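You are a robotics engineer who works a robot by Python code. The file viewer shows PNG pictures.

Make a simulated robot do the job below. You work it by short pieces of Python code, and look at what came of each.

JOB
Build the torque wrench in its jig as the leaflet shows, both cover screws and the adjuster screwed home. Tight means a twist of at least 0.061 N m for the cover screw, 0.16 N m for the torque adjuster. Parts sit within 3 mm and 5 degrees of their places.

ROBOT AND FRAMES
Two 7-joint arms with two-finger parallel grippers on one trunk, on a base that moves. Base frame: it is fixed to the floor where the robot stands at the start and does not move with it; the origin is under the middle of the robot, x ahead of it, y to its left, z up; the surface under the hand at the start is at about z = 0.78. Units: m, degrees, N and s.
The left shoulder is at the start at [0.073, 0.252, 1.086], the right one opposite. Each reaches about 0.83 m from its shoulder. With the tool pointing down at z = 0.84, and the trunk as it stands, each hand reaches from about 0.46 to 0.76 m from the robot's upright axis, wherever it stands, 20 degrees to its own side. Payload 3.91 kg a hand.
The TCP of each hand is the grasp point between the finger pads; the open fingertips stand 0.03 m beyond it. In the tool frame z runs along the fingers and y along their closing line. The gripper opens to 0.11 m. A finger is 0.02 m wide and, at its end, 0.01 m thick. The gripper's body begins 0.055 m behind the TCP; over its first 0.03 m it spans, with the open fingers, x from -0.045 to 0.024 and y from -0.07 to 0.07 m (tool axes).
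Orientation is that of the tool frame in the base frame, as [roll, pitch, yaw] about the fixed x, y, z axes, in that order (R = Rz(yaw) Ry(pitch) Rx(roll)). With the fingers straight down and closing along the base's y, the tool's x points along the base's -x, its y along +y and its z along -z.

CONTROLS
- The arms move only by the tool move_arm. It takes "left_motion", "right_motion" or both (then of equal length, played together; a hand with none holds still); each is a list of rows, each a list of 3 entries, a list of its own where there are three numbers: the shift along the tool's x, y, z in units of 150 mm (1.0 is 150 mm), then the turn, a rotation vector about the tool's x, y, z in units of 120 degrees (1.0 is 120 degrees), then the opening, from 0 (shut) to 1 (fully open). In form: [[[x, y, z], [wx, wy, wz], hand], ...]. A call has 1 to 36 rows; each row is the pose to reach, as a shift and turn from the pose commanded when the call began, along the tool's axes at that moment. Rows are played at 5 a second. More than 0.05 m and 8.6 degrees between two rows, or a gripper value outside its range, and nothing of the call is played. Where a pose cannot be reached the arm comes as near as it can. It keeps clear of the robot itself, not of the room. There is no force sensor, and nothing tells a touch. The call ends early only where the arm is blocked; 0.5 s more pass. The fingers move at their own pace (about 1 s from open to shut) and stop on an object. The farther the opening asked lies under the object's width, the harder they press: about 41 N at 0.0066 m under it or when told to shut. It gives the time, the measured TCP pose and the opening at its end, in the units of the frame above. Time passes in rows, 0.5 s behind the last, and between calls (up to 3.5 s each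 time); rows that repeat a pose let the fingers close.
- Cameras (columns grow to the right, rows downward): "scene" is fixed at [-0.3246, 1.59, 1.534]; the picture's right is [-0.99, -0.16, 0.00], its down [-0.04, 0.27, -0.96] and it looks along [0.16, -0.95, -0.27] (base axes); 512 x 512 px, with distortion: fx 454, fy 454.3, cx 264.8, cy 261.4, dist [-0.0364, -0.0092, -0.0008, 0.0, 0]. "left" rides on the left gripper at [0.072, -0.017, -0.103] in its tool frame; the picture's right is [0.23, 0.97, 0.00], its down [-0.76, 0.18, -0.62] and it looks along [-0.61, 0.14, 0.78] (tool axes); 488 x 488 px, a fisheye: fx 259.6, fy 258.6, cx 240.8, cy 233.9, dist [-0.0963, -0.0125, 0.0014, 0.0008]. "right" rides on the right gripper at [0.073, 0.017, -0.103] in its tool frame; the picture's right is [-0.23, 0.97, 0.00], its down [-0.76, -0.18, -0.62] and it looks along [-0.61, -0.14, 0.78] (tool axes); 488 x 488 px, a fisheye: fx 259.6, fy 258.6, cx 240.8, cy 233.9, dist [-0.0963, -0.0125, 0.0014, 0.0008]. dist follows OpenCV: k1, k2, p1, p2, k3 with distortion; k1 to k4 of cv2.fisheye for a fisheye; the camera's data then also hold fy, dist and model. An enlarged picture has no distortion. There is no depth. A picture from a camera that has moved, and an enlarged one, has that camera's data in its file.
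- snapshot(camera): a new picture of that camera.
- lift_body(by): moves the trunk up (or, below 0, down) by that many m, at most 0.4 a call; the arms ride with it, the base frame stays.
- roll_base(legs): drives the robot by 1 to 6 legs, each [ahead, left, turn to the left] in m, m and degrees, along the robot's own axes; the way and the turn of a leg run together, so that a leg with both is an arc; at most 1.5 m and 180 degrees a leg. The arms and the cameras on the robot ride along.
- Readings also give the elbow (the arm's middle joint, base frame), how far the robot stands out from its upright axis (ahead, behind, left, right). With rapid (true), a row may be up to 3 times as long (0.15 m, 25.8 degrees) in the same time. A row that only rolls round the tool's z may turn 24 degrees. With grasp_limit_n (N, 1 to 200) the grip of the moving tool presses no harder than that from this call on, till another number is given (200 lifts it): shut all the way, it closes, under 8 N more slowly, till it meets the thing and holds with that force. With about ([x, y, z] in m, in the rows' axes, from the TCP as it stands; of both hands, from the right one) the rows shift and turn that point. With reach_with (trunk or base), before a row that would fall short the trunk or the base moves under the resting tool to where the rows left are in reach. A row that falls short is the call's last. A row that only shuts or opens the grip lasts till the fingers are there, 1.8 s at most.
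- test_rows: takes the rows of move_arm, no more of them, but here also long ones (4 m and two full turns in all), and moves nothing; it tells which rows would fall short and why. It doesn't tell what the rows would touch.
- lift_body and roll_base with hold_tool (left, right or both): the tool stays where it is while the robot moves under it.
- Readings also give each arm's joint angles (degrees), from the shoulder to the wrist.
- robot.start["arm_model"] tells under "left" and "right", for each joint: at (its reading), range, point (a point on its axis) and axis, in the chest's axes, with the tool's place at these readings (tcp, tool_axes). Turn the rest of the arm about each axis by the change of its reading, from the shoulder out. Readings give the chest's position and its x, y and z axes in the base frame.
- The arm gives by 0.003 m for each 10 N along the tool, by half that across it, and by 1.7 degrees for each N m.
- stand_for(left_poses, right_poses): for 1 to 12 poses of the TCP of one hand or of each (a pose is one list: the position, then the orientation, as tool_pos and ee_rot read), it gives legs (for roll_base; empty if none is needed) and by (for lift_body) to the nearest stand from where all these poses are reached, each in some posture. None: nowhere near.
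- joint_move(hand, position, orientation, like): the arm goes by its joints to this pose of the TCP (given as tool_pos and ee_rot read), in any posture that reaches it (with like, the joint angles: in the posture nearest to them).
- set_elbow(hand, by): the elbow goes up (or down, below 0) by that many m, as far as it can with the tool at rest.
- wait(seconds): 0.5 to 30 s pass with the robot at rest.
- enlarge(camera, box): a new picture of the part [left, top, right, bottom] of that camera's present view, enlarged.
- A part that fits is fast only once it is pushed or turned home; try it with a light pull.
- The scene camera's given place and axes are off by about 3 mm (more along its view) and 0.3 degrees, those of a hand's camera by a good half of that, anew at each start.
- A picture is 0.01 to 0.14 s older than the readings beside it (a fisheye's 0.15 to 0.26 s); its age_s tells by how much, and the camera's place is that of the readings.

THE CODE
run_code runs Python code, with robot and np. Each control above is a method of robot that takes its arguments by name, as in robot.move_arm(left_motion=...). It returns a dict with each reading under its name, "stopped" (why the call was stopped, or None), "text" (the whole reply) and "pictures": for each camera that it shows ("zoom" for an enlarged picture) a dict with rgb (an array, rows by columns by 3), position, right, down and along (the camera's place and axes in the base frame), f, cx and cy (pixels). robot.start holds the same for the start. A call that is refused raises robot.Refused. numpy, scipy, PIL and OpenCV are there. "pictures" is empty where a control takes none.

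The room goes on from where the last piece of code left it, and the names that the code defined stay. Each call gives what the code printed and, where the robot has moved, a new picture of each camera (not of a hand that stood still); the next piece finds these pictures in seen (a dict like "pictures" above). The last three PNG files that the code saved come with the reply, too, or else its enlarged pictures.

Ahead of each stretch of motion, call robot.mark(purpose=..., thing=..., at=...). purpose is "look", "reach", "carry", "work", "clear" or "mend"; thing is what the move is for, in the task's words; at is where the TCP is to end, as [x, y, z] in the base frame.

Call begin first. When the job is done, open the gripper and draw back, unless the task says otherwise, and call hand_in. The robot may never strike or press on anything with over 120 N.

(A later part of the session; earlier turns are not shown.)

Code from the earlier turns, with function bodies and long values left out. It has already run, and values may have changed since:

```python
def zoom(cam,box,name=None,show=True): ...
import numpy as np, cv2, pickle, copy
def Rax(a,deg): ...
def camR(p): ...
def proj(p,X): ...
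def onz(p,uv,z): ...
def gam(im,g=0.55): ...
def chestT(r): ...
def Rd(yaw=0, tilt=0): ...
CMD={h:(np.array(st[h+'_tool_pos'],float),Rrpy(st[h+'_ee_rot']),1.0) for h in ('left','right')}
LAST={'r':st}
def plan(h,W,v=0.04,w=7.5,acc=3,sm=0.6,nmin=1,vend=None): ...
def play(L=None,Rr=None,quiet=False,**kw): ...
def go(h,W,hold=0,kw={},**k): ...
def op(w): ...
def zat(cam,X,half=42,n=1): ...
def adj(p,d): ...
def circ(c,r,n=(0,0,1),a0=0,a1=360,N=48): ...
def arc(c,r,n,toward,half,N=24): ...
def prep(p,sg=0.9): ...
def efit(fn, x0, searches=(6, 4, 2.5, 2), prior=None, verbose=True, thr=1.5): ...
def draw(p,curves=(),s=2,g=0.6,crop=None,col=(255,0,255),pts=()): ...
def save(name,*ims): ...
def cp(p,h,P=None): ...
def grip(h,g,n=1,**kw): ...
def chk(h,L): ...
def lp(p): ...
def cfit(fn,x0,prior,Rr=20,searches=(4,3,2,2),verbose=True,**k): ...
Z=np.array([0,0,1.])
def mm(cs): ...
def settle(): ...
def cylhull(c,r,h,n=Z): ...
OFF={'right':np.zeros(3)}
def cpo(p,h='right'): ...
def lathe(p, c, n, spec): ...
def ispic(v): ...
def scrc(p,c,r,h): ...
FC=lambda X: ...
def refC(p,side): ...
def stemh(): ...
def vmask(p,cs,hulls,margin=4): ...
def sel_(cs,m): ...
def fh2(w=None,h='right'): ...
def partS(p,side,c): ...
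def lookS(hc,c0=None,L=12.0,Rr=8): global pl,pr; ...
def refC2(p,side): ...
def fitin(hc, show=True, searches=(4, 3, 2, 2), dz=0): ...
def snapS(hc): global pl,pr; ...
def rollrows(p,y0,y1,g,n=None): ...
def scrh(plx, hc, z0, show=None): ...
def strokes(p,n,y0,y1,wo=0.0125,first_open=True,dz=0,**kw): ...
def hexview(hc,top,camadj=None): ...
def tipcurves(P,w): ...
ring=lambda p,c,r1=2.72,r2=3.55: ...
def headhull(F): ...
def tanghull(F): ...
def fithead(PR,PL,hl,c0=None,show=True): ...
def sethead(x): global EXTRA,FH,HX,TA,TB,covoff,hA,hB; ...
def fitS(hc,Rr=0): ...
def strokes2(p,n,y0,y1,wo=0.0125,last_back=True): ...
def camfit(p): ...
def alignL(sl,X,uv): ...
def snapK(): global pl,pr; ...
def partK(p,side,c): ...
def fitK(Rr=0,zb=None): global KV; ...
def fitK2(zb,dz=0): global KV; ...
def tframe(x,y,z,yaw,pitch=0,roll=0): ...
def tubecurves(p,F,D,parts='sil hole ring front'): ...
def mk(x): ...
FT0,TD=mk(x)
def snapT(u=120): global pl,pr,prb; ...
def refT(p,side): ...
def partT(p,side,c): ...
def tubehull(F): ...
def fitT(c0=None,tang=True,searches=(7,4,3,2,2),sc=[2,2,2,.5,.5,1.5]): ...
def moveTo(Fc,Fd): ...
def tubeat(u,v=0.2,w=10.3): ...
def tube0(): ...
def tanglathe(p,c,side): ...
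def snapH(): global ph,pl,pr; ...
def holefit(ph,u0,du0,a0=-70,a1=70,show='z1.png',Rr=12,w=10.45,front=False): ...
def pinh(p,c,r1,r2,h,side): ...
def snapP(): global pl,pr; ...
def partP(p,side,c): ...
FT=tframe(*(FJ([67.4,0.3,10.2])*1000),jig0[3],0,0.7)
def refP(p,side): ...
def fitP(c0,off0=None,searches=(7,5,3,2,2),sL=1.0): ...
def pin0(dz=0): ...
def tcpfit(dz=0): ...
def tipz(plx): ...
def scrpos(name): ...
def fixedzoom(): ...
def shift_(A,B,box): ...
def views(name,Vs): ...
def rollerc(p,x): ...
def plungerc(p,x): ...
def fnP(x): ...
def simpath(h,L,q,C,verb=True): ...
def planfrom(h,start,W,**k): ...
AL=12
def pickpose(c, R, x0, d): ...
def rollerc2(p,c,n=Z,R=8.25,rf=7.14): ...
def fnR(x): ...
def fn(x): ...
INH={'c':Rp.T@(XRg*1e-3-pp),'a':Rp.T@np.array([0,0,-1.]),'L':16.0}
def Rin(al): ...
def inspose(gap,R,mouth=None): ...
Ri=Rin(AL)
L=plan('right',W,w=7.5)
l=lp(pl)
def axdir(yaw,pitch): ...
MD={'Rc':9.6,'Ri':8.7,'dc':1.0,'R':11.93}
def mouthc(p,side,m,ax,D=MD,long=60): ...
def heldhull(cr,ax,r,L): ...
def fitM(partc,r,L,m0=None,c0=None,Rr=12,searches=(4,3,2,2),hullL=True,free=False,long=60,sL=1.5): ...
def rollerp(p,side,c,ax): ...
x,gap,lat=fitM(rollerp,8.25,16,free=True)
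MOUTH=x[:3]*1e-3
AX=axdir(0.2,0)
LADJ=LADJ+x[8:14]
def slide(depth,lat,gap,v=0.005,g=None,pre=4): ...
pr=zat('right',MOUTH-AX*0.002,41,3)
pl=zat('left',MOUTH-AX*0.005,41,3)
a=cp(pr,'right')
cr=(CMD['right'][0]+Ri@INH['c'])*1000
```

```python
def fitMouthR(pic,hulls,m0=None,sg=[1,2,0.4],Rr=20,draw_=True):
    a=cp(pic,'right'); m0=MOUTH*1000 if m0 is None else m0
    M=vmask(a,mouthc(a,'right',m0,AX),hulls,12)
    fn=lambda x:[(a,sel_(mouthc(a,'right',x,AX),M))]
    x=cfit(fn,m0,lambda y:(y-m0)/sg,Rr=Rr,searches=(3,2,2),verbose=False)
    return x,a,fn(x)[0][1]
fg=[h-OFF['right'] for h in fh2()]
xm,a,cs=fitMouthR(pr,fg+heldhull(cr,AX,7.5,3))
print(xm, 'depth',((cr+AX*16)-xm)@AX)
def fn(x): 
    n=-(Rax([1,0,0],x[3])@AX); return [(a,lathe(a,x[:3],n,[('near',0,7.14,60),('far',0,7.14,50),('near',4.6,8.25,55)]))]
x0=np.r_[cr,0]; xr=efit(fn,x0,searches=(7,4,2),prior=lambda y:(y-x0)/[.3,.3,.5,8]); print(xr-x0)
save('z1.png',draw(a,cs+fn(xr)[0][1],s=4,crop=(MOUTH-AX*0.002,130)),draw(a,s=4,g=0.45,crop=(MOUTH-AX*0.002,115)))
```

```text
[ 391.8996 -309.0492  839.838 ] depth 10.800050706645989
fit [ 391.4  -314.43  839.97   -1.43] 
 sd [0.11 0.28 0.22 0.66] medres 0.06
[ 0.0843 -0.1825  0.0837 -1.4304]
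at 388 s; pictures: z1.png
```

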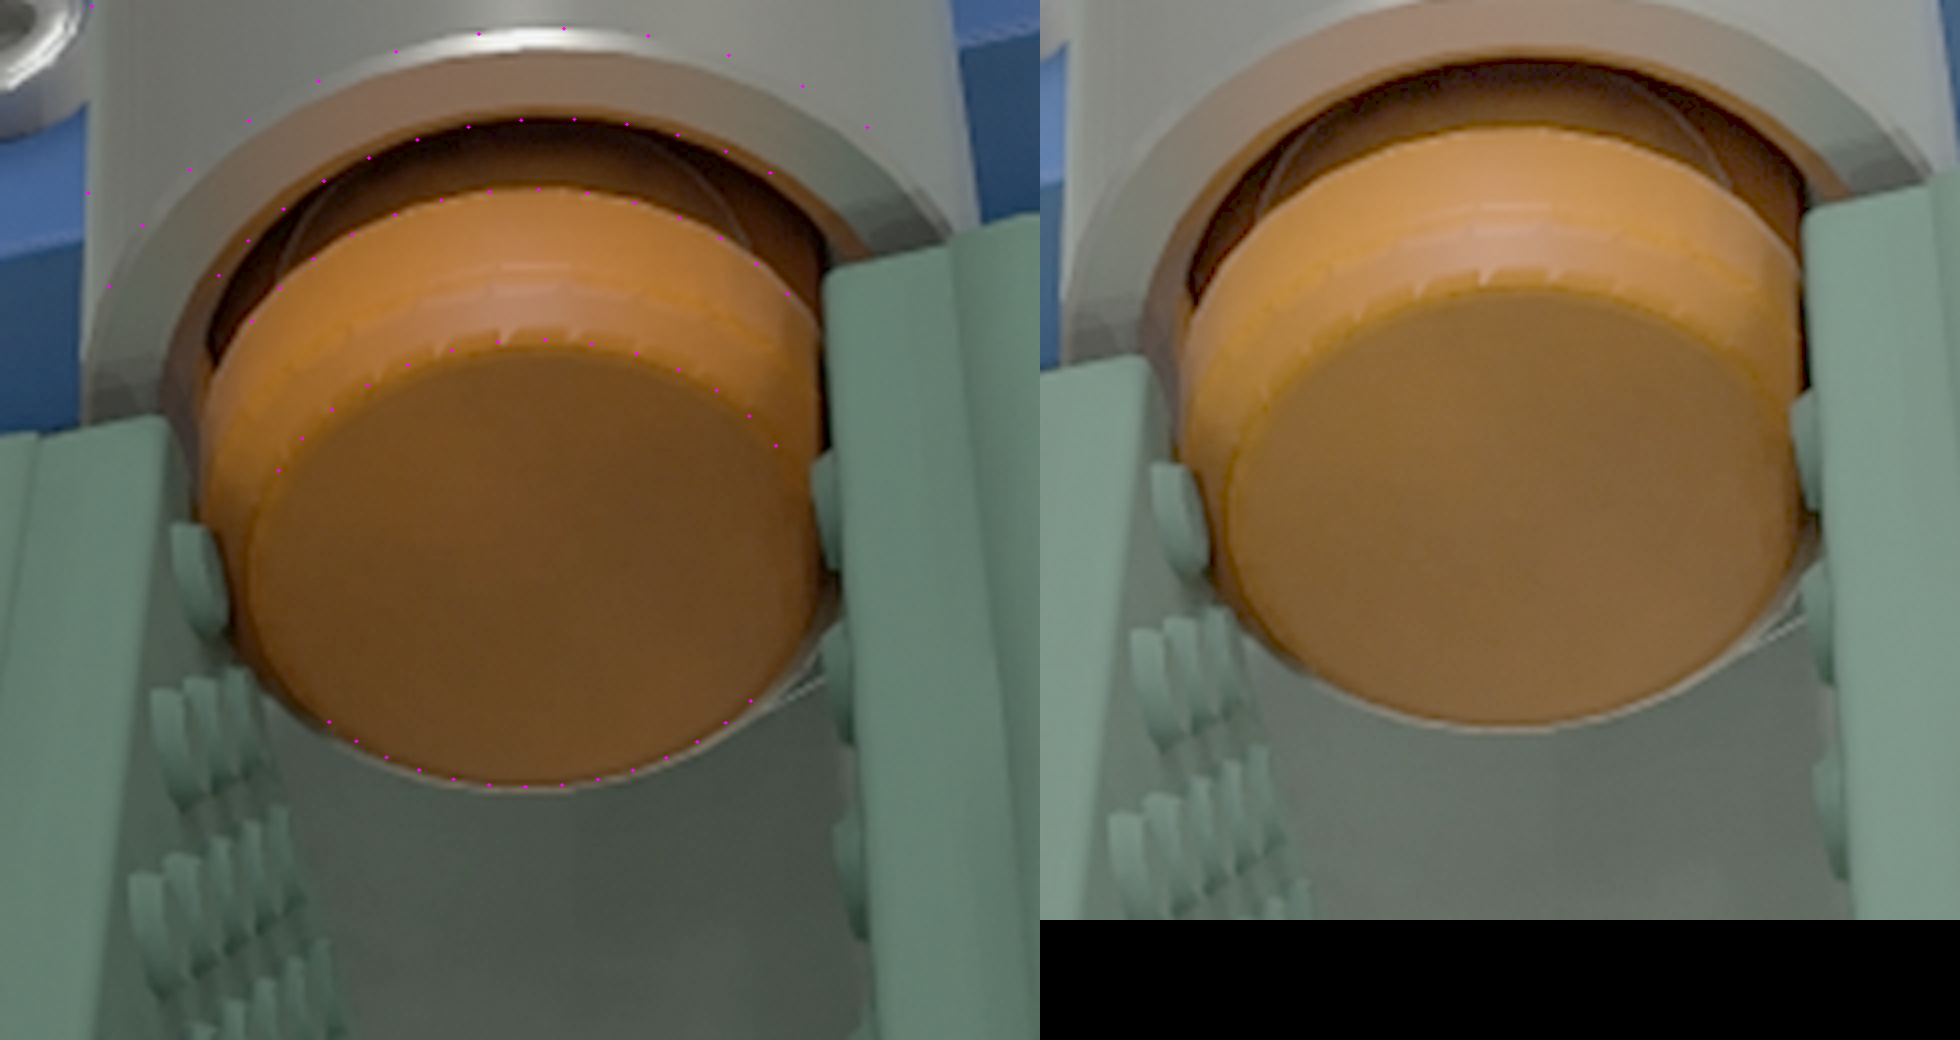

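```python
p=CMD['right'][0]
go('right',[(p+AX*0.0017+[0.0003,0,0],Ri,0,0.003)]); settle()
pr=zat('right',MOUTH-AX*0.002,41,3)
cr=(CMD['right'][0]+Ri@INH['c'])*1000; fg=[h-OFF['right'] for h in fh2()]
xm,a,cs=fitMouthR(pr,fg+heldhull(cr,AX,7.5,3),m0=xm)
x0=np.r_[cr,-1.4]; xr=efit(fn,x0,searches=(7,4,2),prior=lambda y:(y-x0)/[.3,.3,.5,8]); print(xr-x0)
print(xm, 'depth',((xr[:3]+AX*16)-xm)@AX)
save('z1.png',draw(a,cs+fn(xr)[0][1],s=4,crop=(MOUTH-AX*0.002,130)))
```

```text
right t=388.7 [ 0.3918 -0.3401  0.8397] [-179.7, -78.2, 90.2] err mm [-0.  -0.6 -0.8] deg [0.2  0.06 0.11] w 0.0155 q [ 58  80 -56  97 163 -70  66]
fit [ 391.73 -312.75  839.98   -0.98] 
 sd [0.1  0.29 0.23 0.6 ] medres 0.08
[ 0.1244 -0.1942  0.0901  0.4231]
[ 391.5041 -308.2866  839.9554] depth 11.540349581034592
at 389 s; pictures: scene, z1.png
```

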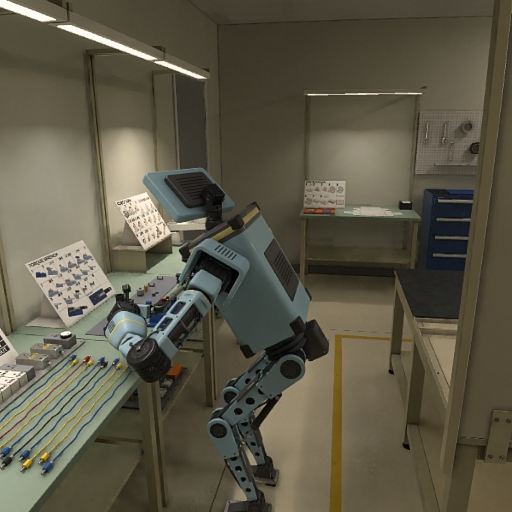

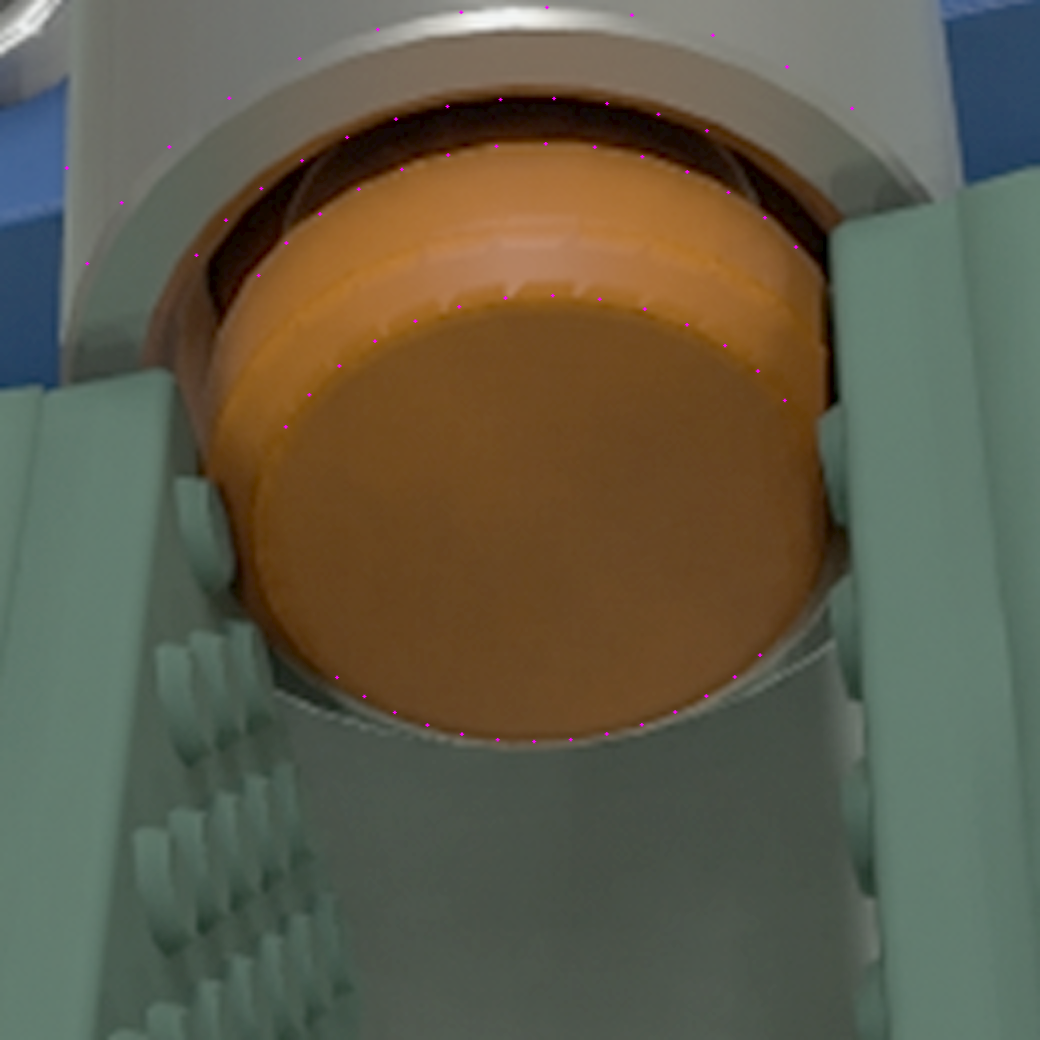

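```python
p=CMD['right'][0].copy()
robot.mark(purpose='clear',thing='orange roller',at=(p-AX*0.008).tolist())
grip('right',op(0.021))
go('right',[(p-AX*0.009+[0,0,-0.002],Ri,op(0.021),0.005)]); settle()
pr=zat('right',MOUTH-AX*0.002,41,3)
fg=[h-OFF['right'] for h in fh2()]
xm,a,cs=fitMouthR(pr,fg+heldhull(cr,AX,7.5,3),m0=xm+[0,-1,0]); print(xm)
save('z1.png',draw(a,cs,s=4,crop=(MOUTH-AX*0.002,130)))
```

```text
right t=390.0 [ 0.3908 -0.3397  0.8414] [179.9, -78.2, 90.5] err mm [-1.  -0.2  0.9] deg [ 0.2  -0.02  0.02] w 0.0234 q [ 58  80 -56  97 163 -70  66]
right t=391.1 [ 0.391  -0.3475  0.8374] [-180.0, -78.2, 90.4] err mm [-0.9  1.  -1.1] deg [0.2  0.   0.02] w 0.0215 q [ 58  80 -56  95 163 -72  65]
[ 390.6062 -310.4034  839.736 ]
at 392 s; pictures: scene, right, z1.png
```

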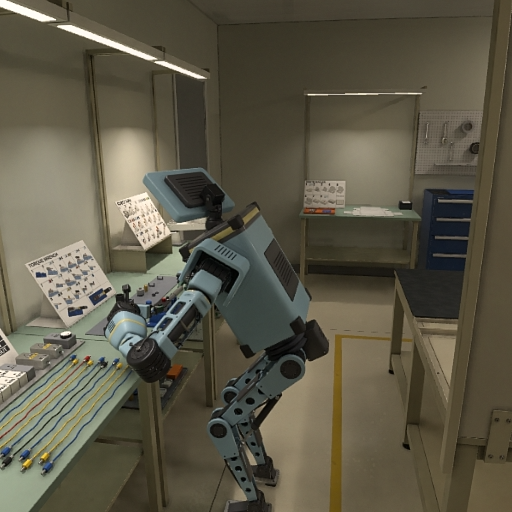

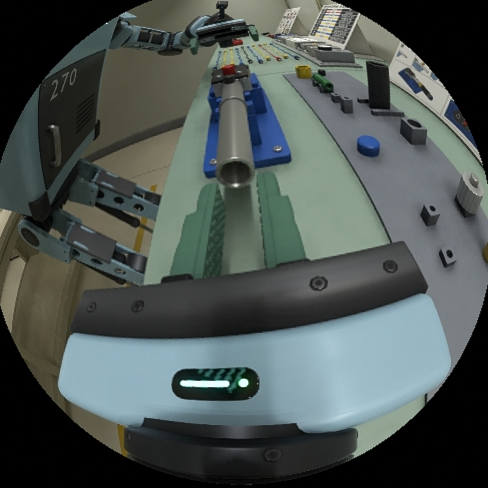

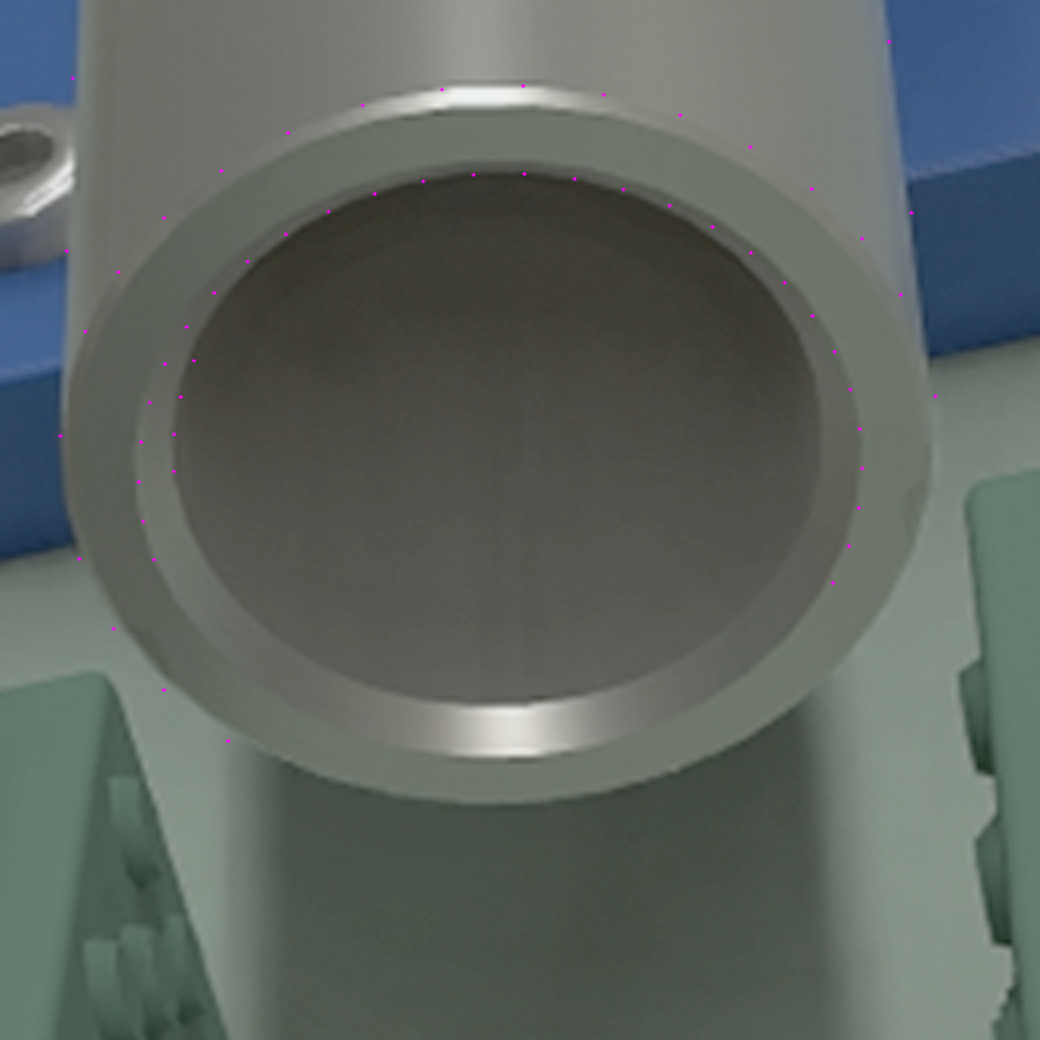

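```python
sl=robot.snapshot(camera='left')['pictures']['left']; sr=robot.snapshot(camera='right')['pictures']['right']
z1=zat('left',[0.39,-0.33,0.79],70,2); z2=zoom('scene',[100,270,230,400]); z3=zoom('scene',[120,360,272,512])
save('z1.png',gam(cv2.resize(sl['rgb'],None,fx=2,fy=2,interpolation=cv2.INTER_CUBIC),0.6),gam(cv2.resize(sr['rgb'],None,fx=2,fy=2,interpolation=cv2.INTER_CUBIC),0.6))
save('z2.png',draw(z1,s=2),gam(z2['rgb'],0.6),gam(z3['rgb'],0.6))
```

```text
at 392 s; pictures: z1.png, z2.png
```

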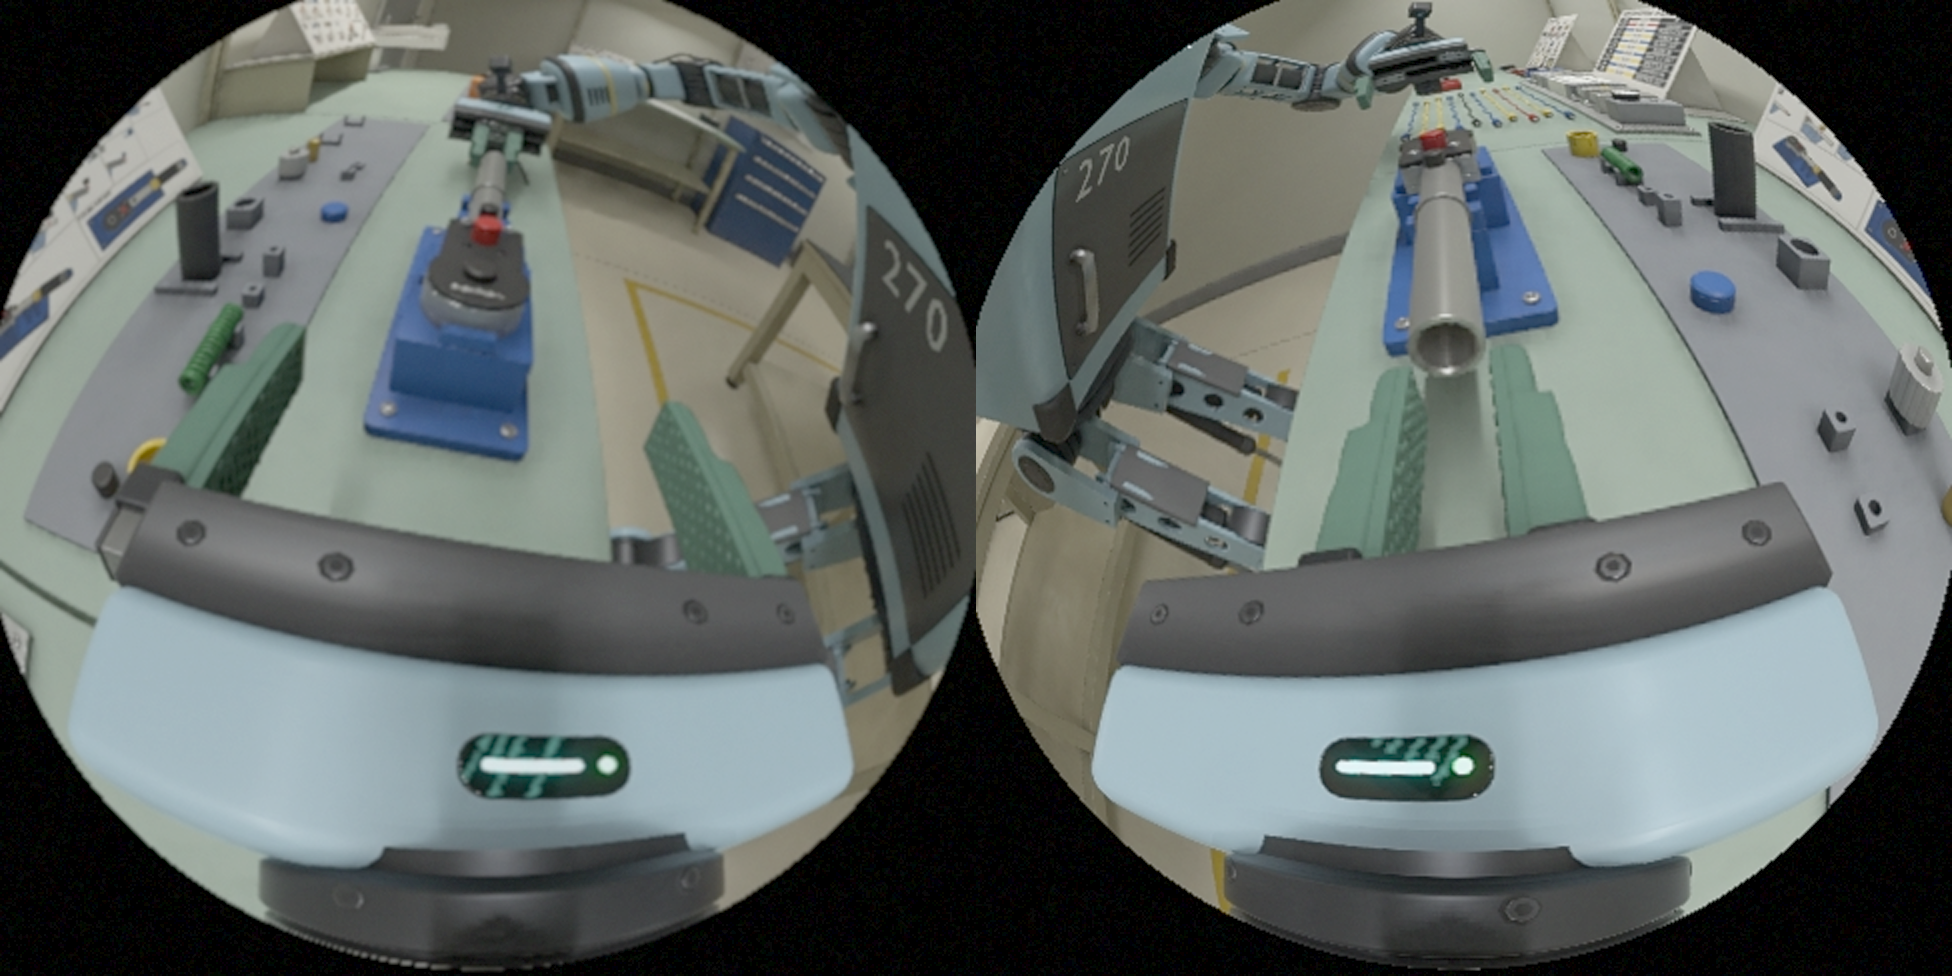

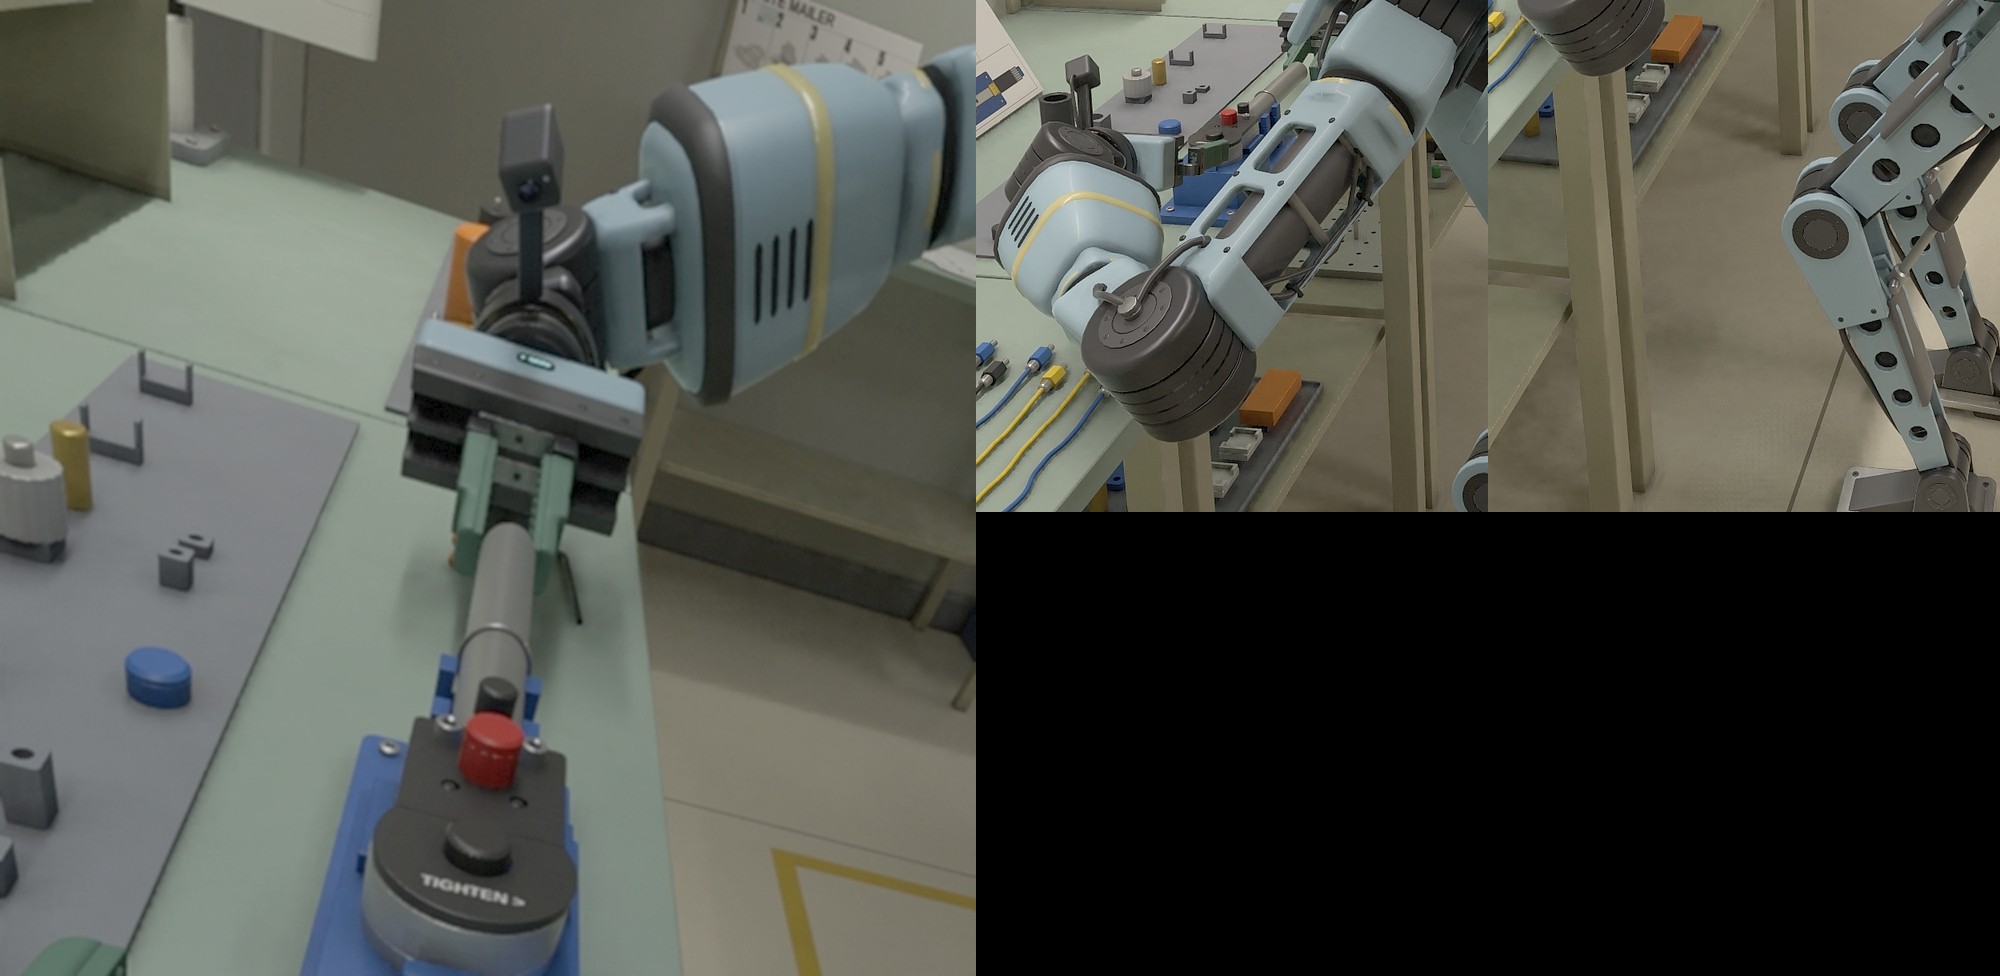

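```python
Xo=onz(z1,(452/2,548/2),0.788); print(Xo)
za=zat('left',Xo,41,3); robot.wait(seconds=0.5); zb=zat('left',Xo,41,3)
sc0=robot.snapshot(camera='scene')['pictures']['scene']; print(proj(sc0,Xo))
zs=zat('scene',Xo,42,2)
save('z1.png',draw(za,s=4,crop=(Xo,80)),draw(zb,s=4,crop=(Xo,80)),draw(zs,[circ(Xo,0.008)],s=4,crop=(Xo,80)))
```

```text
[ 0.4144 -0.4474  0.788 ]
[185.3968 290.0527]
at 392 s; pictures: scene, z1.png
```

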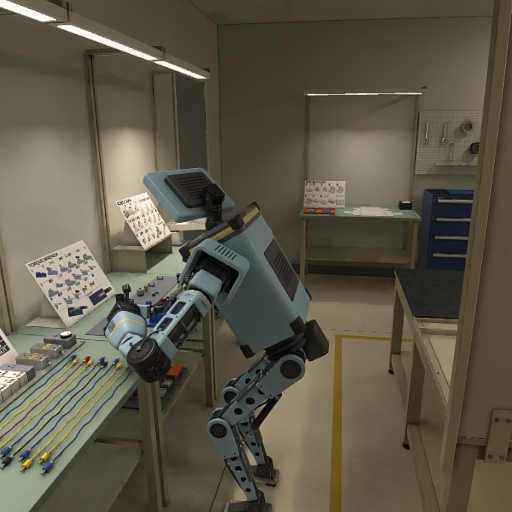

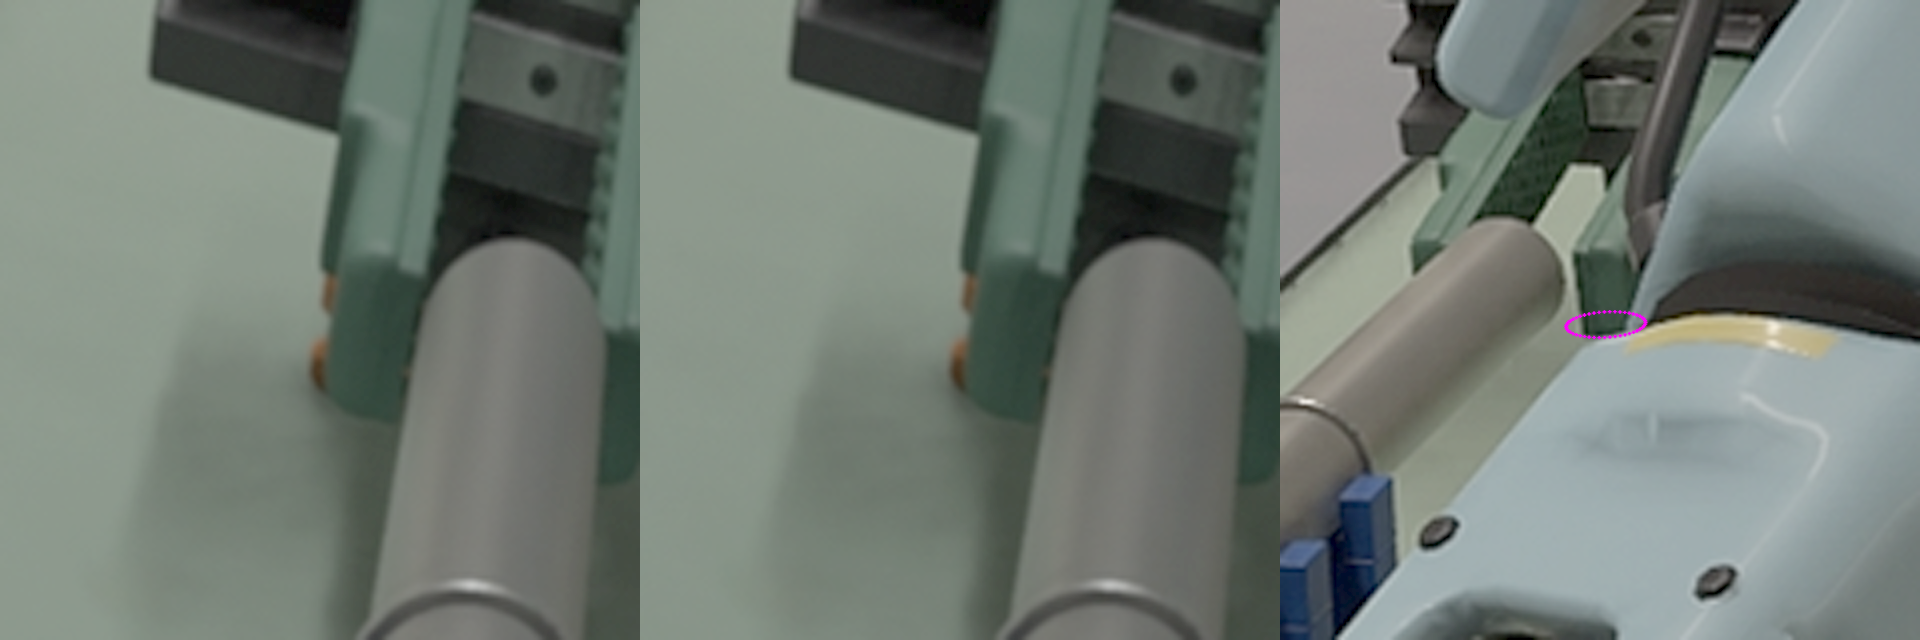

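```python
p=CMD['right'][0].copy()
c0=np.array([0.4065,-0.447,0.798])
best=None
for yaw in (-30,-45,-60):
    Rp=Rd(yaw,AL); pp=pickpose(c0,Rp,8,2.2)
    W=[(p+[0,-0.012,0.035],Ri,op(0.024),0.015),(pp+[0,0.01,0.05],Rp,op(0.028)),(pp+[0,0,0.024],Rp,op(0.028),0.02)]
    L=plan('right',W,w=7.5); print(yaw,len(L),chk('right',L)); simpath('right',L,np.array(LAST['r']['right_joint angles']),chestT(LAST['r']))
```

```text
-30 21 every row is in reach
  q [ 58.  87. -36. 124.  72. -80.  68.] minmargin 3 maxerr 0.0000 elbow [ 0.109 -0.584  1.07 ] wrist [ 0.374 -0.428  1.037] sum|dq| [60. 39. 83. 30. 88. 29. 42.]
-45 20 every row is in reach
  q [ 62.  85. -39. 124.  71. -85.  83.] minmargin 3 maxerr 0.0000 elbow [ 0.118 -0.582  1.058] wrist [ 0.38  -0.42   1.037] sum|dq| [62. 35. 87. 30. 90. 27. 29.]
-60 20 every row is in reach
  q [ 68.  83. -44. 123.  70. -90.  98.] minmargin 3 maxerr 0.0000 elbow [ 0.128 -0.58   1.052] wrist [ 0.387 -0.414  1.037] sum|dq| [68. 35. 95. 29. 90. 33. 33.]
at 392 s; pictures: scene
```

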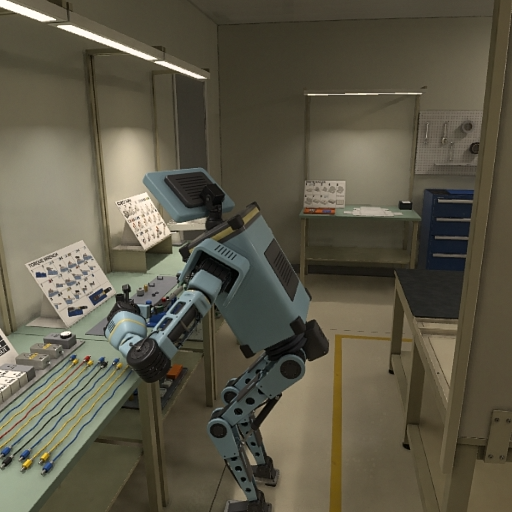

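```python
robot.mark(purpose='mend',thing='orange roller',at=pp.tolist())
play(None,L); settle()
H1=cp(zat('right',c0,48,3),'right'); pl=zat('left',c0+[0,0,0.005],41,4); l=adj(lp(pl),LADJ)
save('z1.png',draw(H1,rollerc2(H1,c0*1000),s=2),draw(l,tipcurves(CMD['right'],0.028),s=6,crop=(c0+[0,0,0.005],80)))
```

```text
right t=396.4 [ 0.4066 -0.448   0.8517] [-179.9, 12.0, 120.2] err mm [-0.7  0.4  0.9] deg [-0.05  0.08  0.18] w 0.0273 q [ 72  83 -48 123  70 -89  98]
at 397 s; pictures: scene, right, z1.png
```

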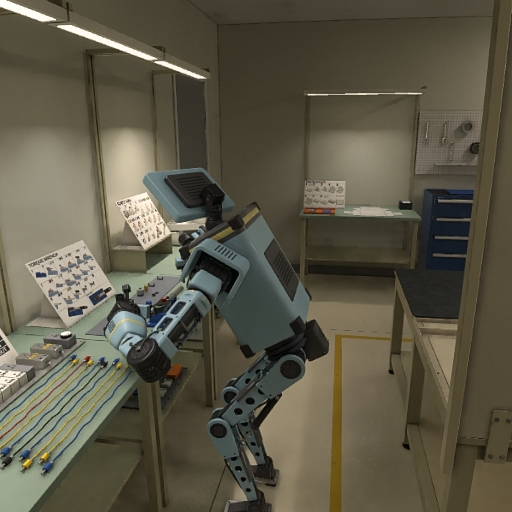

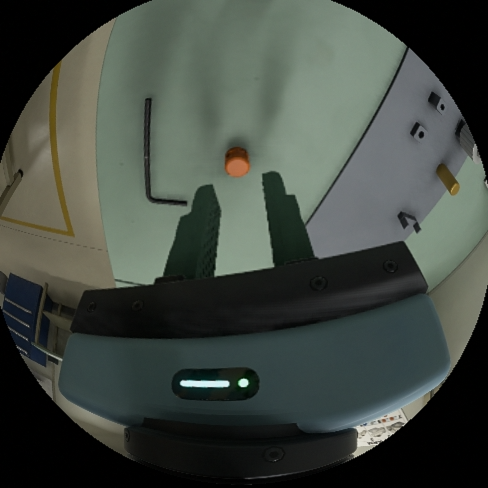

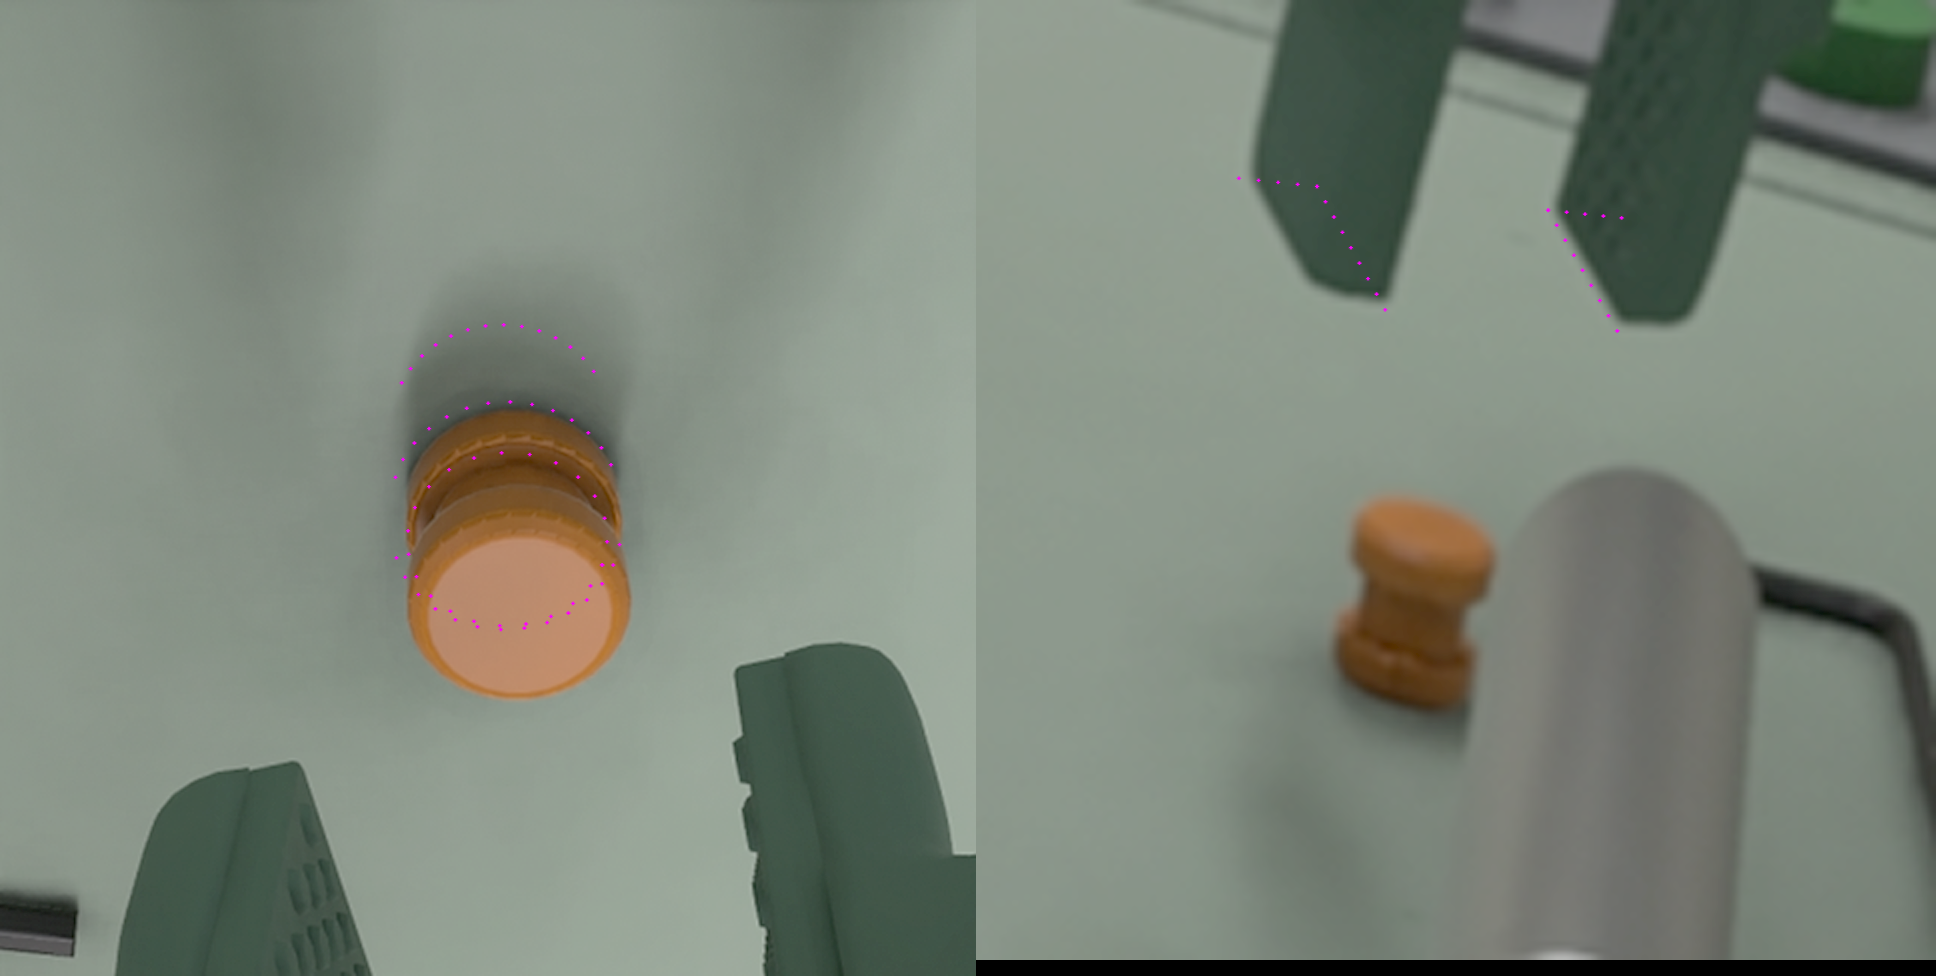

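```python
def rollerL(p,c,H=16,t=4.6,R=8.25,rw=6.0):
    return lathe(p,c,Z,[('far',0.5,R-0.45,65),('near',t,R,75),('near',H-0.8,R-0.2,60),('sil',t+2.5,rw,H-t-1.5)])
def fingerL(P,w):
    f=lambda x,y,z: P[0]+P[1]@[x,y,z]
    return [np.array([f(x,-(w/2+0.0005),0.03) for x in np.linspace(-0.008,0.008,9)])]
w=0.028; P=CMD['right'][:2]
def tipedge(P,w,s): return [np.array([P[0]+P[1]@[x,s*(w/2+0.0008),0.0298] for x in np.linspace(-0.008,0.008,9)])]
for s in(1,-1): print(s,proj(l,tipedge(P,w,s)[0]).mean(0))
c1=onz(H1,(520/2,614/2),0.7975); print(c1)
ht=[cylhull(MOUTH,0.012,0.15,-AX)]
l0=adj(lp(pl),LADJ); l0['_g']=prep(pl)
def fn(x):
    c=x[:3]; H,t,R,rw=x[3:7]; l=adj(l0,np.r_[x[7:10],0,0,0])
    return [(H1,lathe(H1,c,Z,[('full',0,R-1.1),('far',1.0,R-.05,80),('near',t,R,70),('near',H-1,R,60),('near',H-t-0.4,rw,40)])),(l,sel_(rollerL(l,c,H,t,R,rw),ML)),(l,tipedge(P,w,-1)+[np.array([P[0]+P[1]@[0.0098,s*(w/2+y),0.0297] for y in np.linspace(0.0015,0.005,5)]) for s in(1,-1)])]
ML=vmask(l0,rollerL(l0,c1*1000),ht,4)
x0=np.r_[c1*1000,16,4.6,8.25,6,0,0,0]
x=cfit(fn,x0,lambda y:(y-x0)/[3,3,2,1,1,.1,1,1.5,1.5,1],Rr=8,searches=(3,2,2)); o=fn(x)
save('z1.png',draw(*o[0],s=5,crop=(x[:3]*1e-3-[0,0,0.006],95)),draw(o[1][0],o[1][1]+o[2][1],s=8,crop=(x[:3]*1e-3+[0,0,0.008],62)))
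```

```text
1 [228.6732 264.4267]
-1 [268.0839 268.2779]
[ 0.4093 -0.453   0.7975]
shifts [array([1., 3.]), array([0., 2.]), array([ 0., -2.])]
fit [ 409.87 -454.82  795.43   16.25    5.24    8.19    6.2    -0.39    0.3     0.11] 
 sd [0.1  0.23 0.34 0.18 0.18 0.05 0.16 0.26 0.72 0.89] medres 0.12
at 397 s; pictures: z1.png
```

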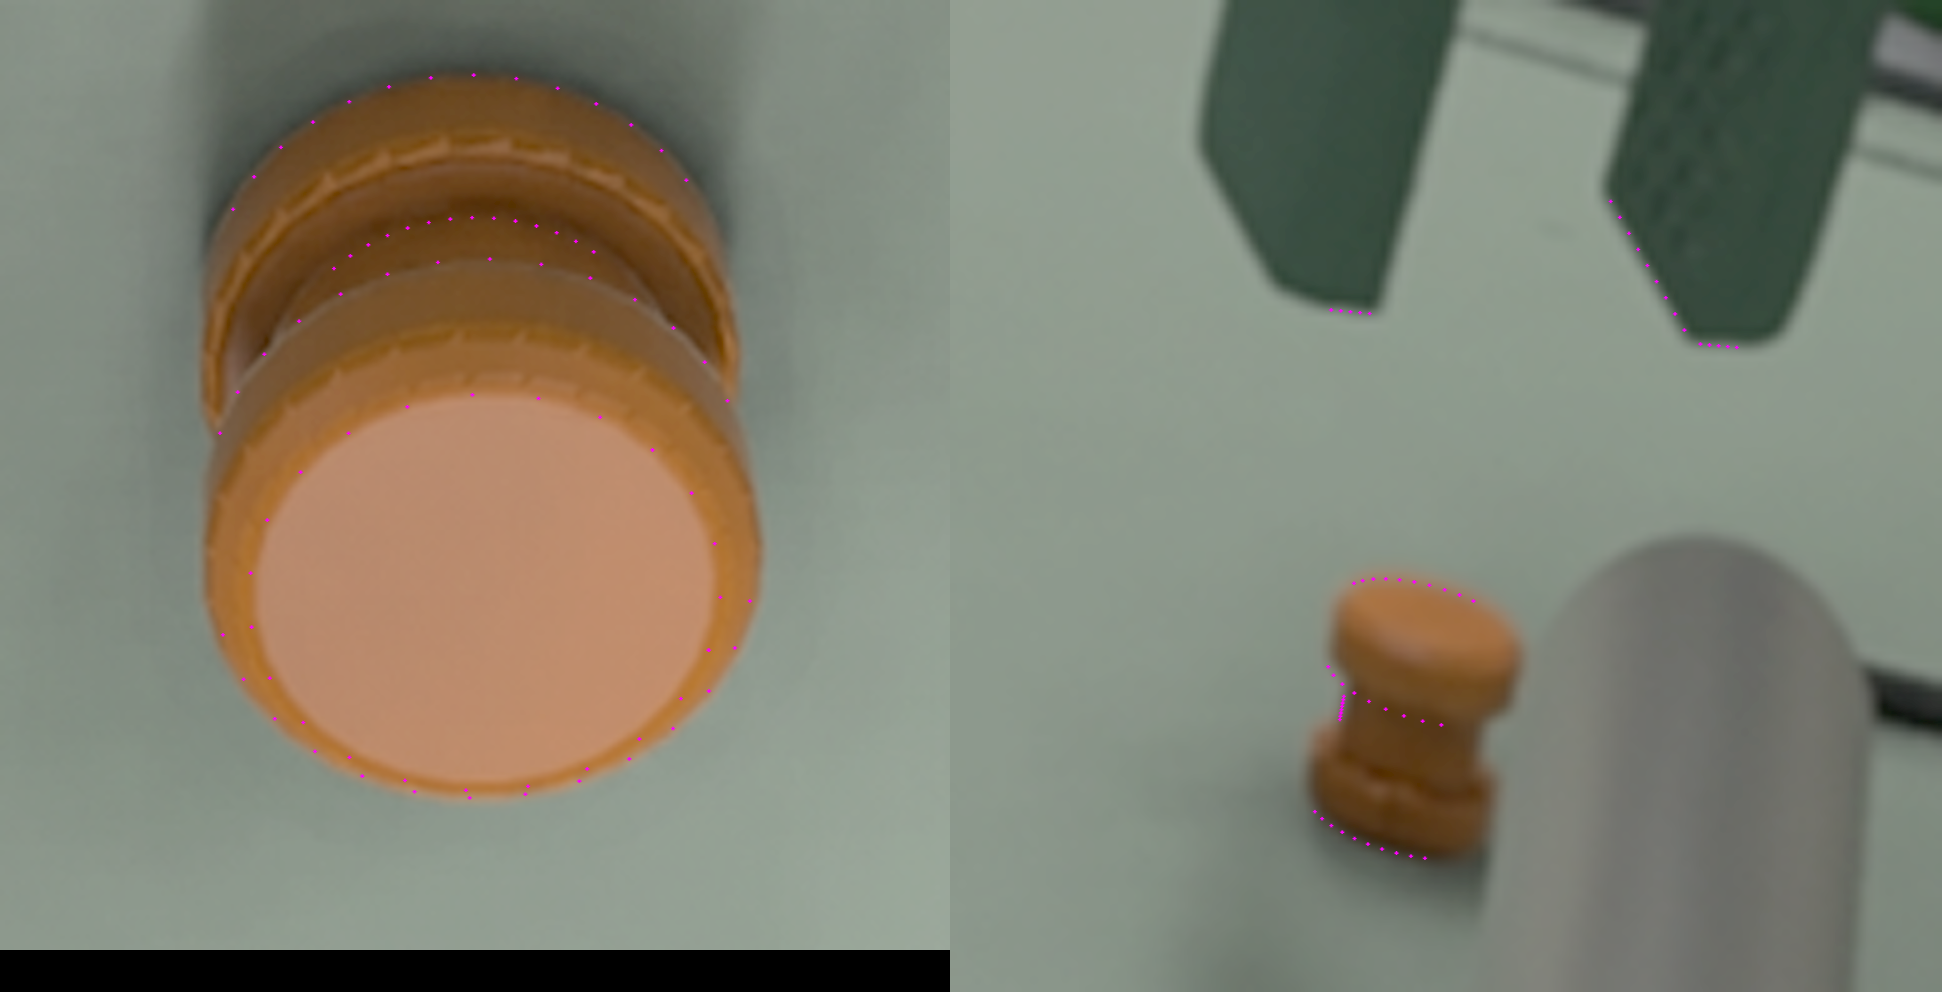

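```python
XR3=x[:3]+[0,0.1,0.3]; xprev=x
pp=pickpose(XR3*1e-3,Rp,8,1.2)
go('right',[(pp+[0,0,0.008],Rp,op(0.024),0.008),(pp,Rp,op(0.022),0.003)],sm=0.3); settle()
def measR(w,name='z1.png',sgc=[1.5,1.5,1.5],c=None):
    H1=cp(zat('right',XR3*1e-3,41,3),'right'); pl=zat('left',XR3*1e-3,41,5); l0=adj(lp(pl),LADJ); l0['_g']=prep(pl); P=CMD['right'][:2]
    c=XR3 if c is None else c
    fg=[h-OFF['right'] for h in fh2(w)]
    cR=lambda c: lathe(H1,c,Z,[('full',0,6.95,36),('far',1.0,8.15,60),('near',5.1,8.22,60),('near',15.25,8.22,60)])
    MR=vmask(H1,cR(c),fg,2); ML=vmask(l0,rollerL(l0,c,16.25,5.2),ht+fg,3)
    def fn(x):
        l=adj(l0,np.r_[x[3:6],0,0,0])
        return [(H1,sel_(cR(x[:3]),MR)),(l,sel_(rollerL(l,x[:3],16.25,5.2,8.22,6.2),ML)),(l,[np.array([P[0]+P[1]@[0.0098,s*(w/2+y),0.0297] for y in np.linspace(0.002,0.005,5)]) for s in(-1,)]+[np.array([P[0]+P[1]@[0.0098,s*(w/2+0.0006),z] for z in np.linspace(0.012,0.024,6)]) for s in(1,)])]
    x0=np.r_[c,xprev[7:10]]
    x=efit(fn,x0,searches=(6,4,3,2),prior=lambda y:(y-x0)/np.r_[sgc,1.5,1.5,1]); o=fn(x)
    save(name,draw(*o[0],s=4,crop=(x[:3]*1e-3-[0,0,0.004],120)),draw(o[1][0],o[1][1]+o[2][1],s=10,crop=(x[:3]*1e-3,50)))
    t=P[1].T@(x[:3]-P[0]*1000); a=P[1].T@[0,0,-1]; d=(30-t[2])/a[2]; print('in tool',t.round(2),'d %.2f x0 %.2f'%(d,t[0]+d*a[0]))
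    return x
xg=measR(LAST['r']['right_gripper_width'])
```

```text
right t=398.7 [ 0.4092 -0.4563  0.8253] [-179.9, 12.0, 120.1] err mm [-1.5 -0.2 -0.2] deg [-0.05  0.08  0.08] w 0.0223 q [ 69  83 -49 121  68 -85  98]
fit [ 410.44 -454.39  795.07   -1.12    0.48    0.24] 
 sd [0.09 0.24 0.32 0.29 0.7  0.9 ] medres 0.09
in tool [ 7.89  0.67 29.47] d 0.54 x0 8.00
at 399 s; pictures: scene, right, z1.png
```

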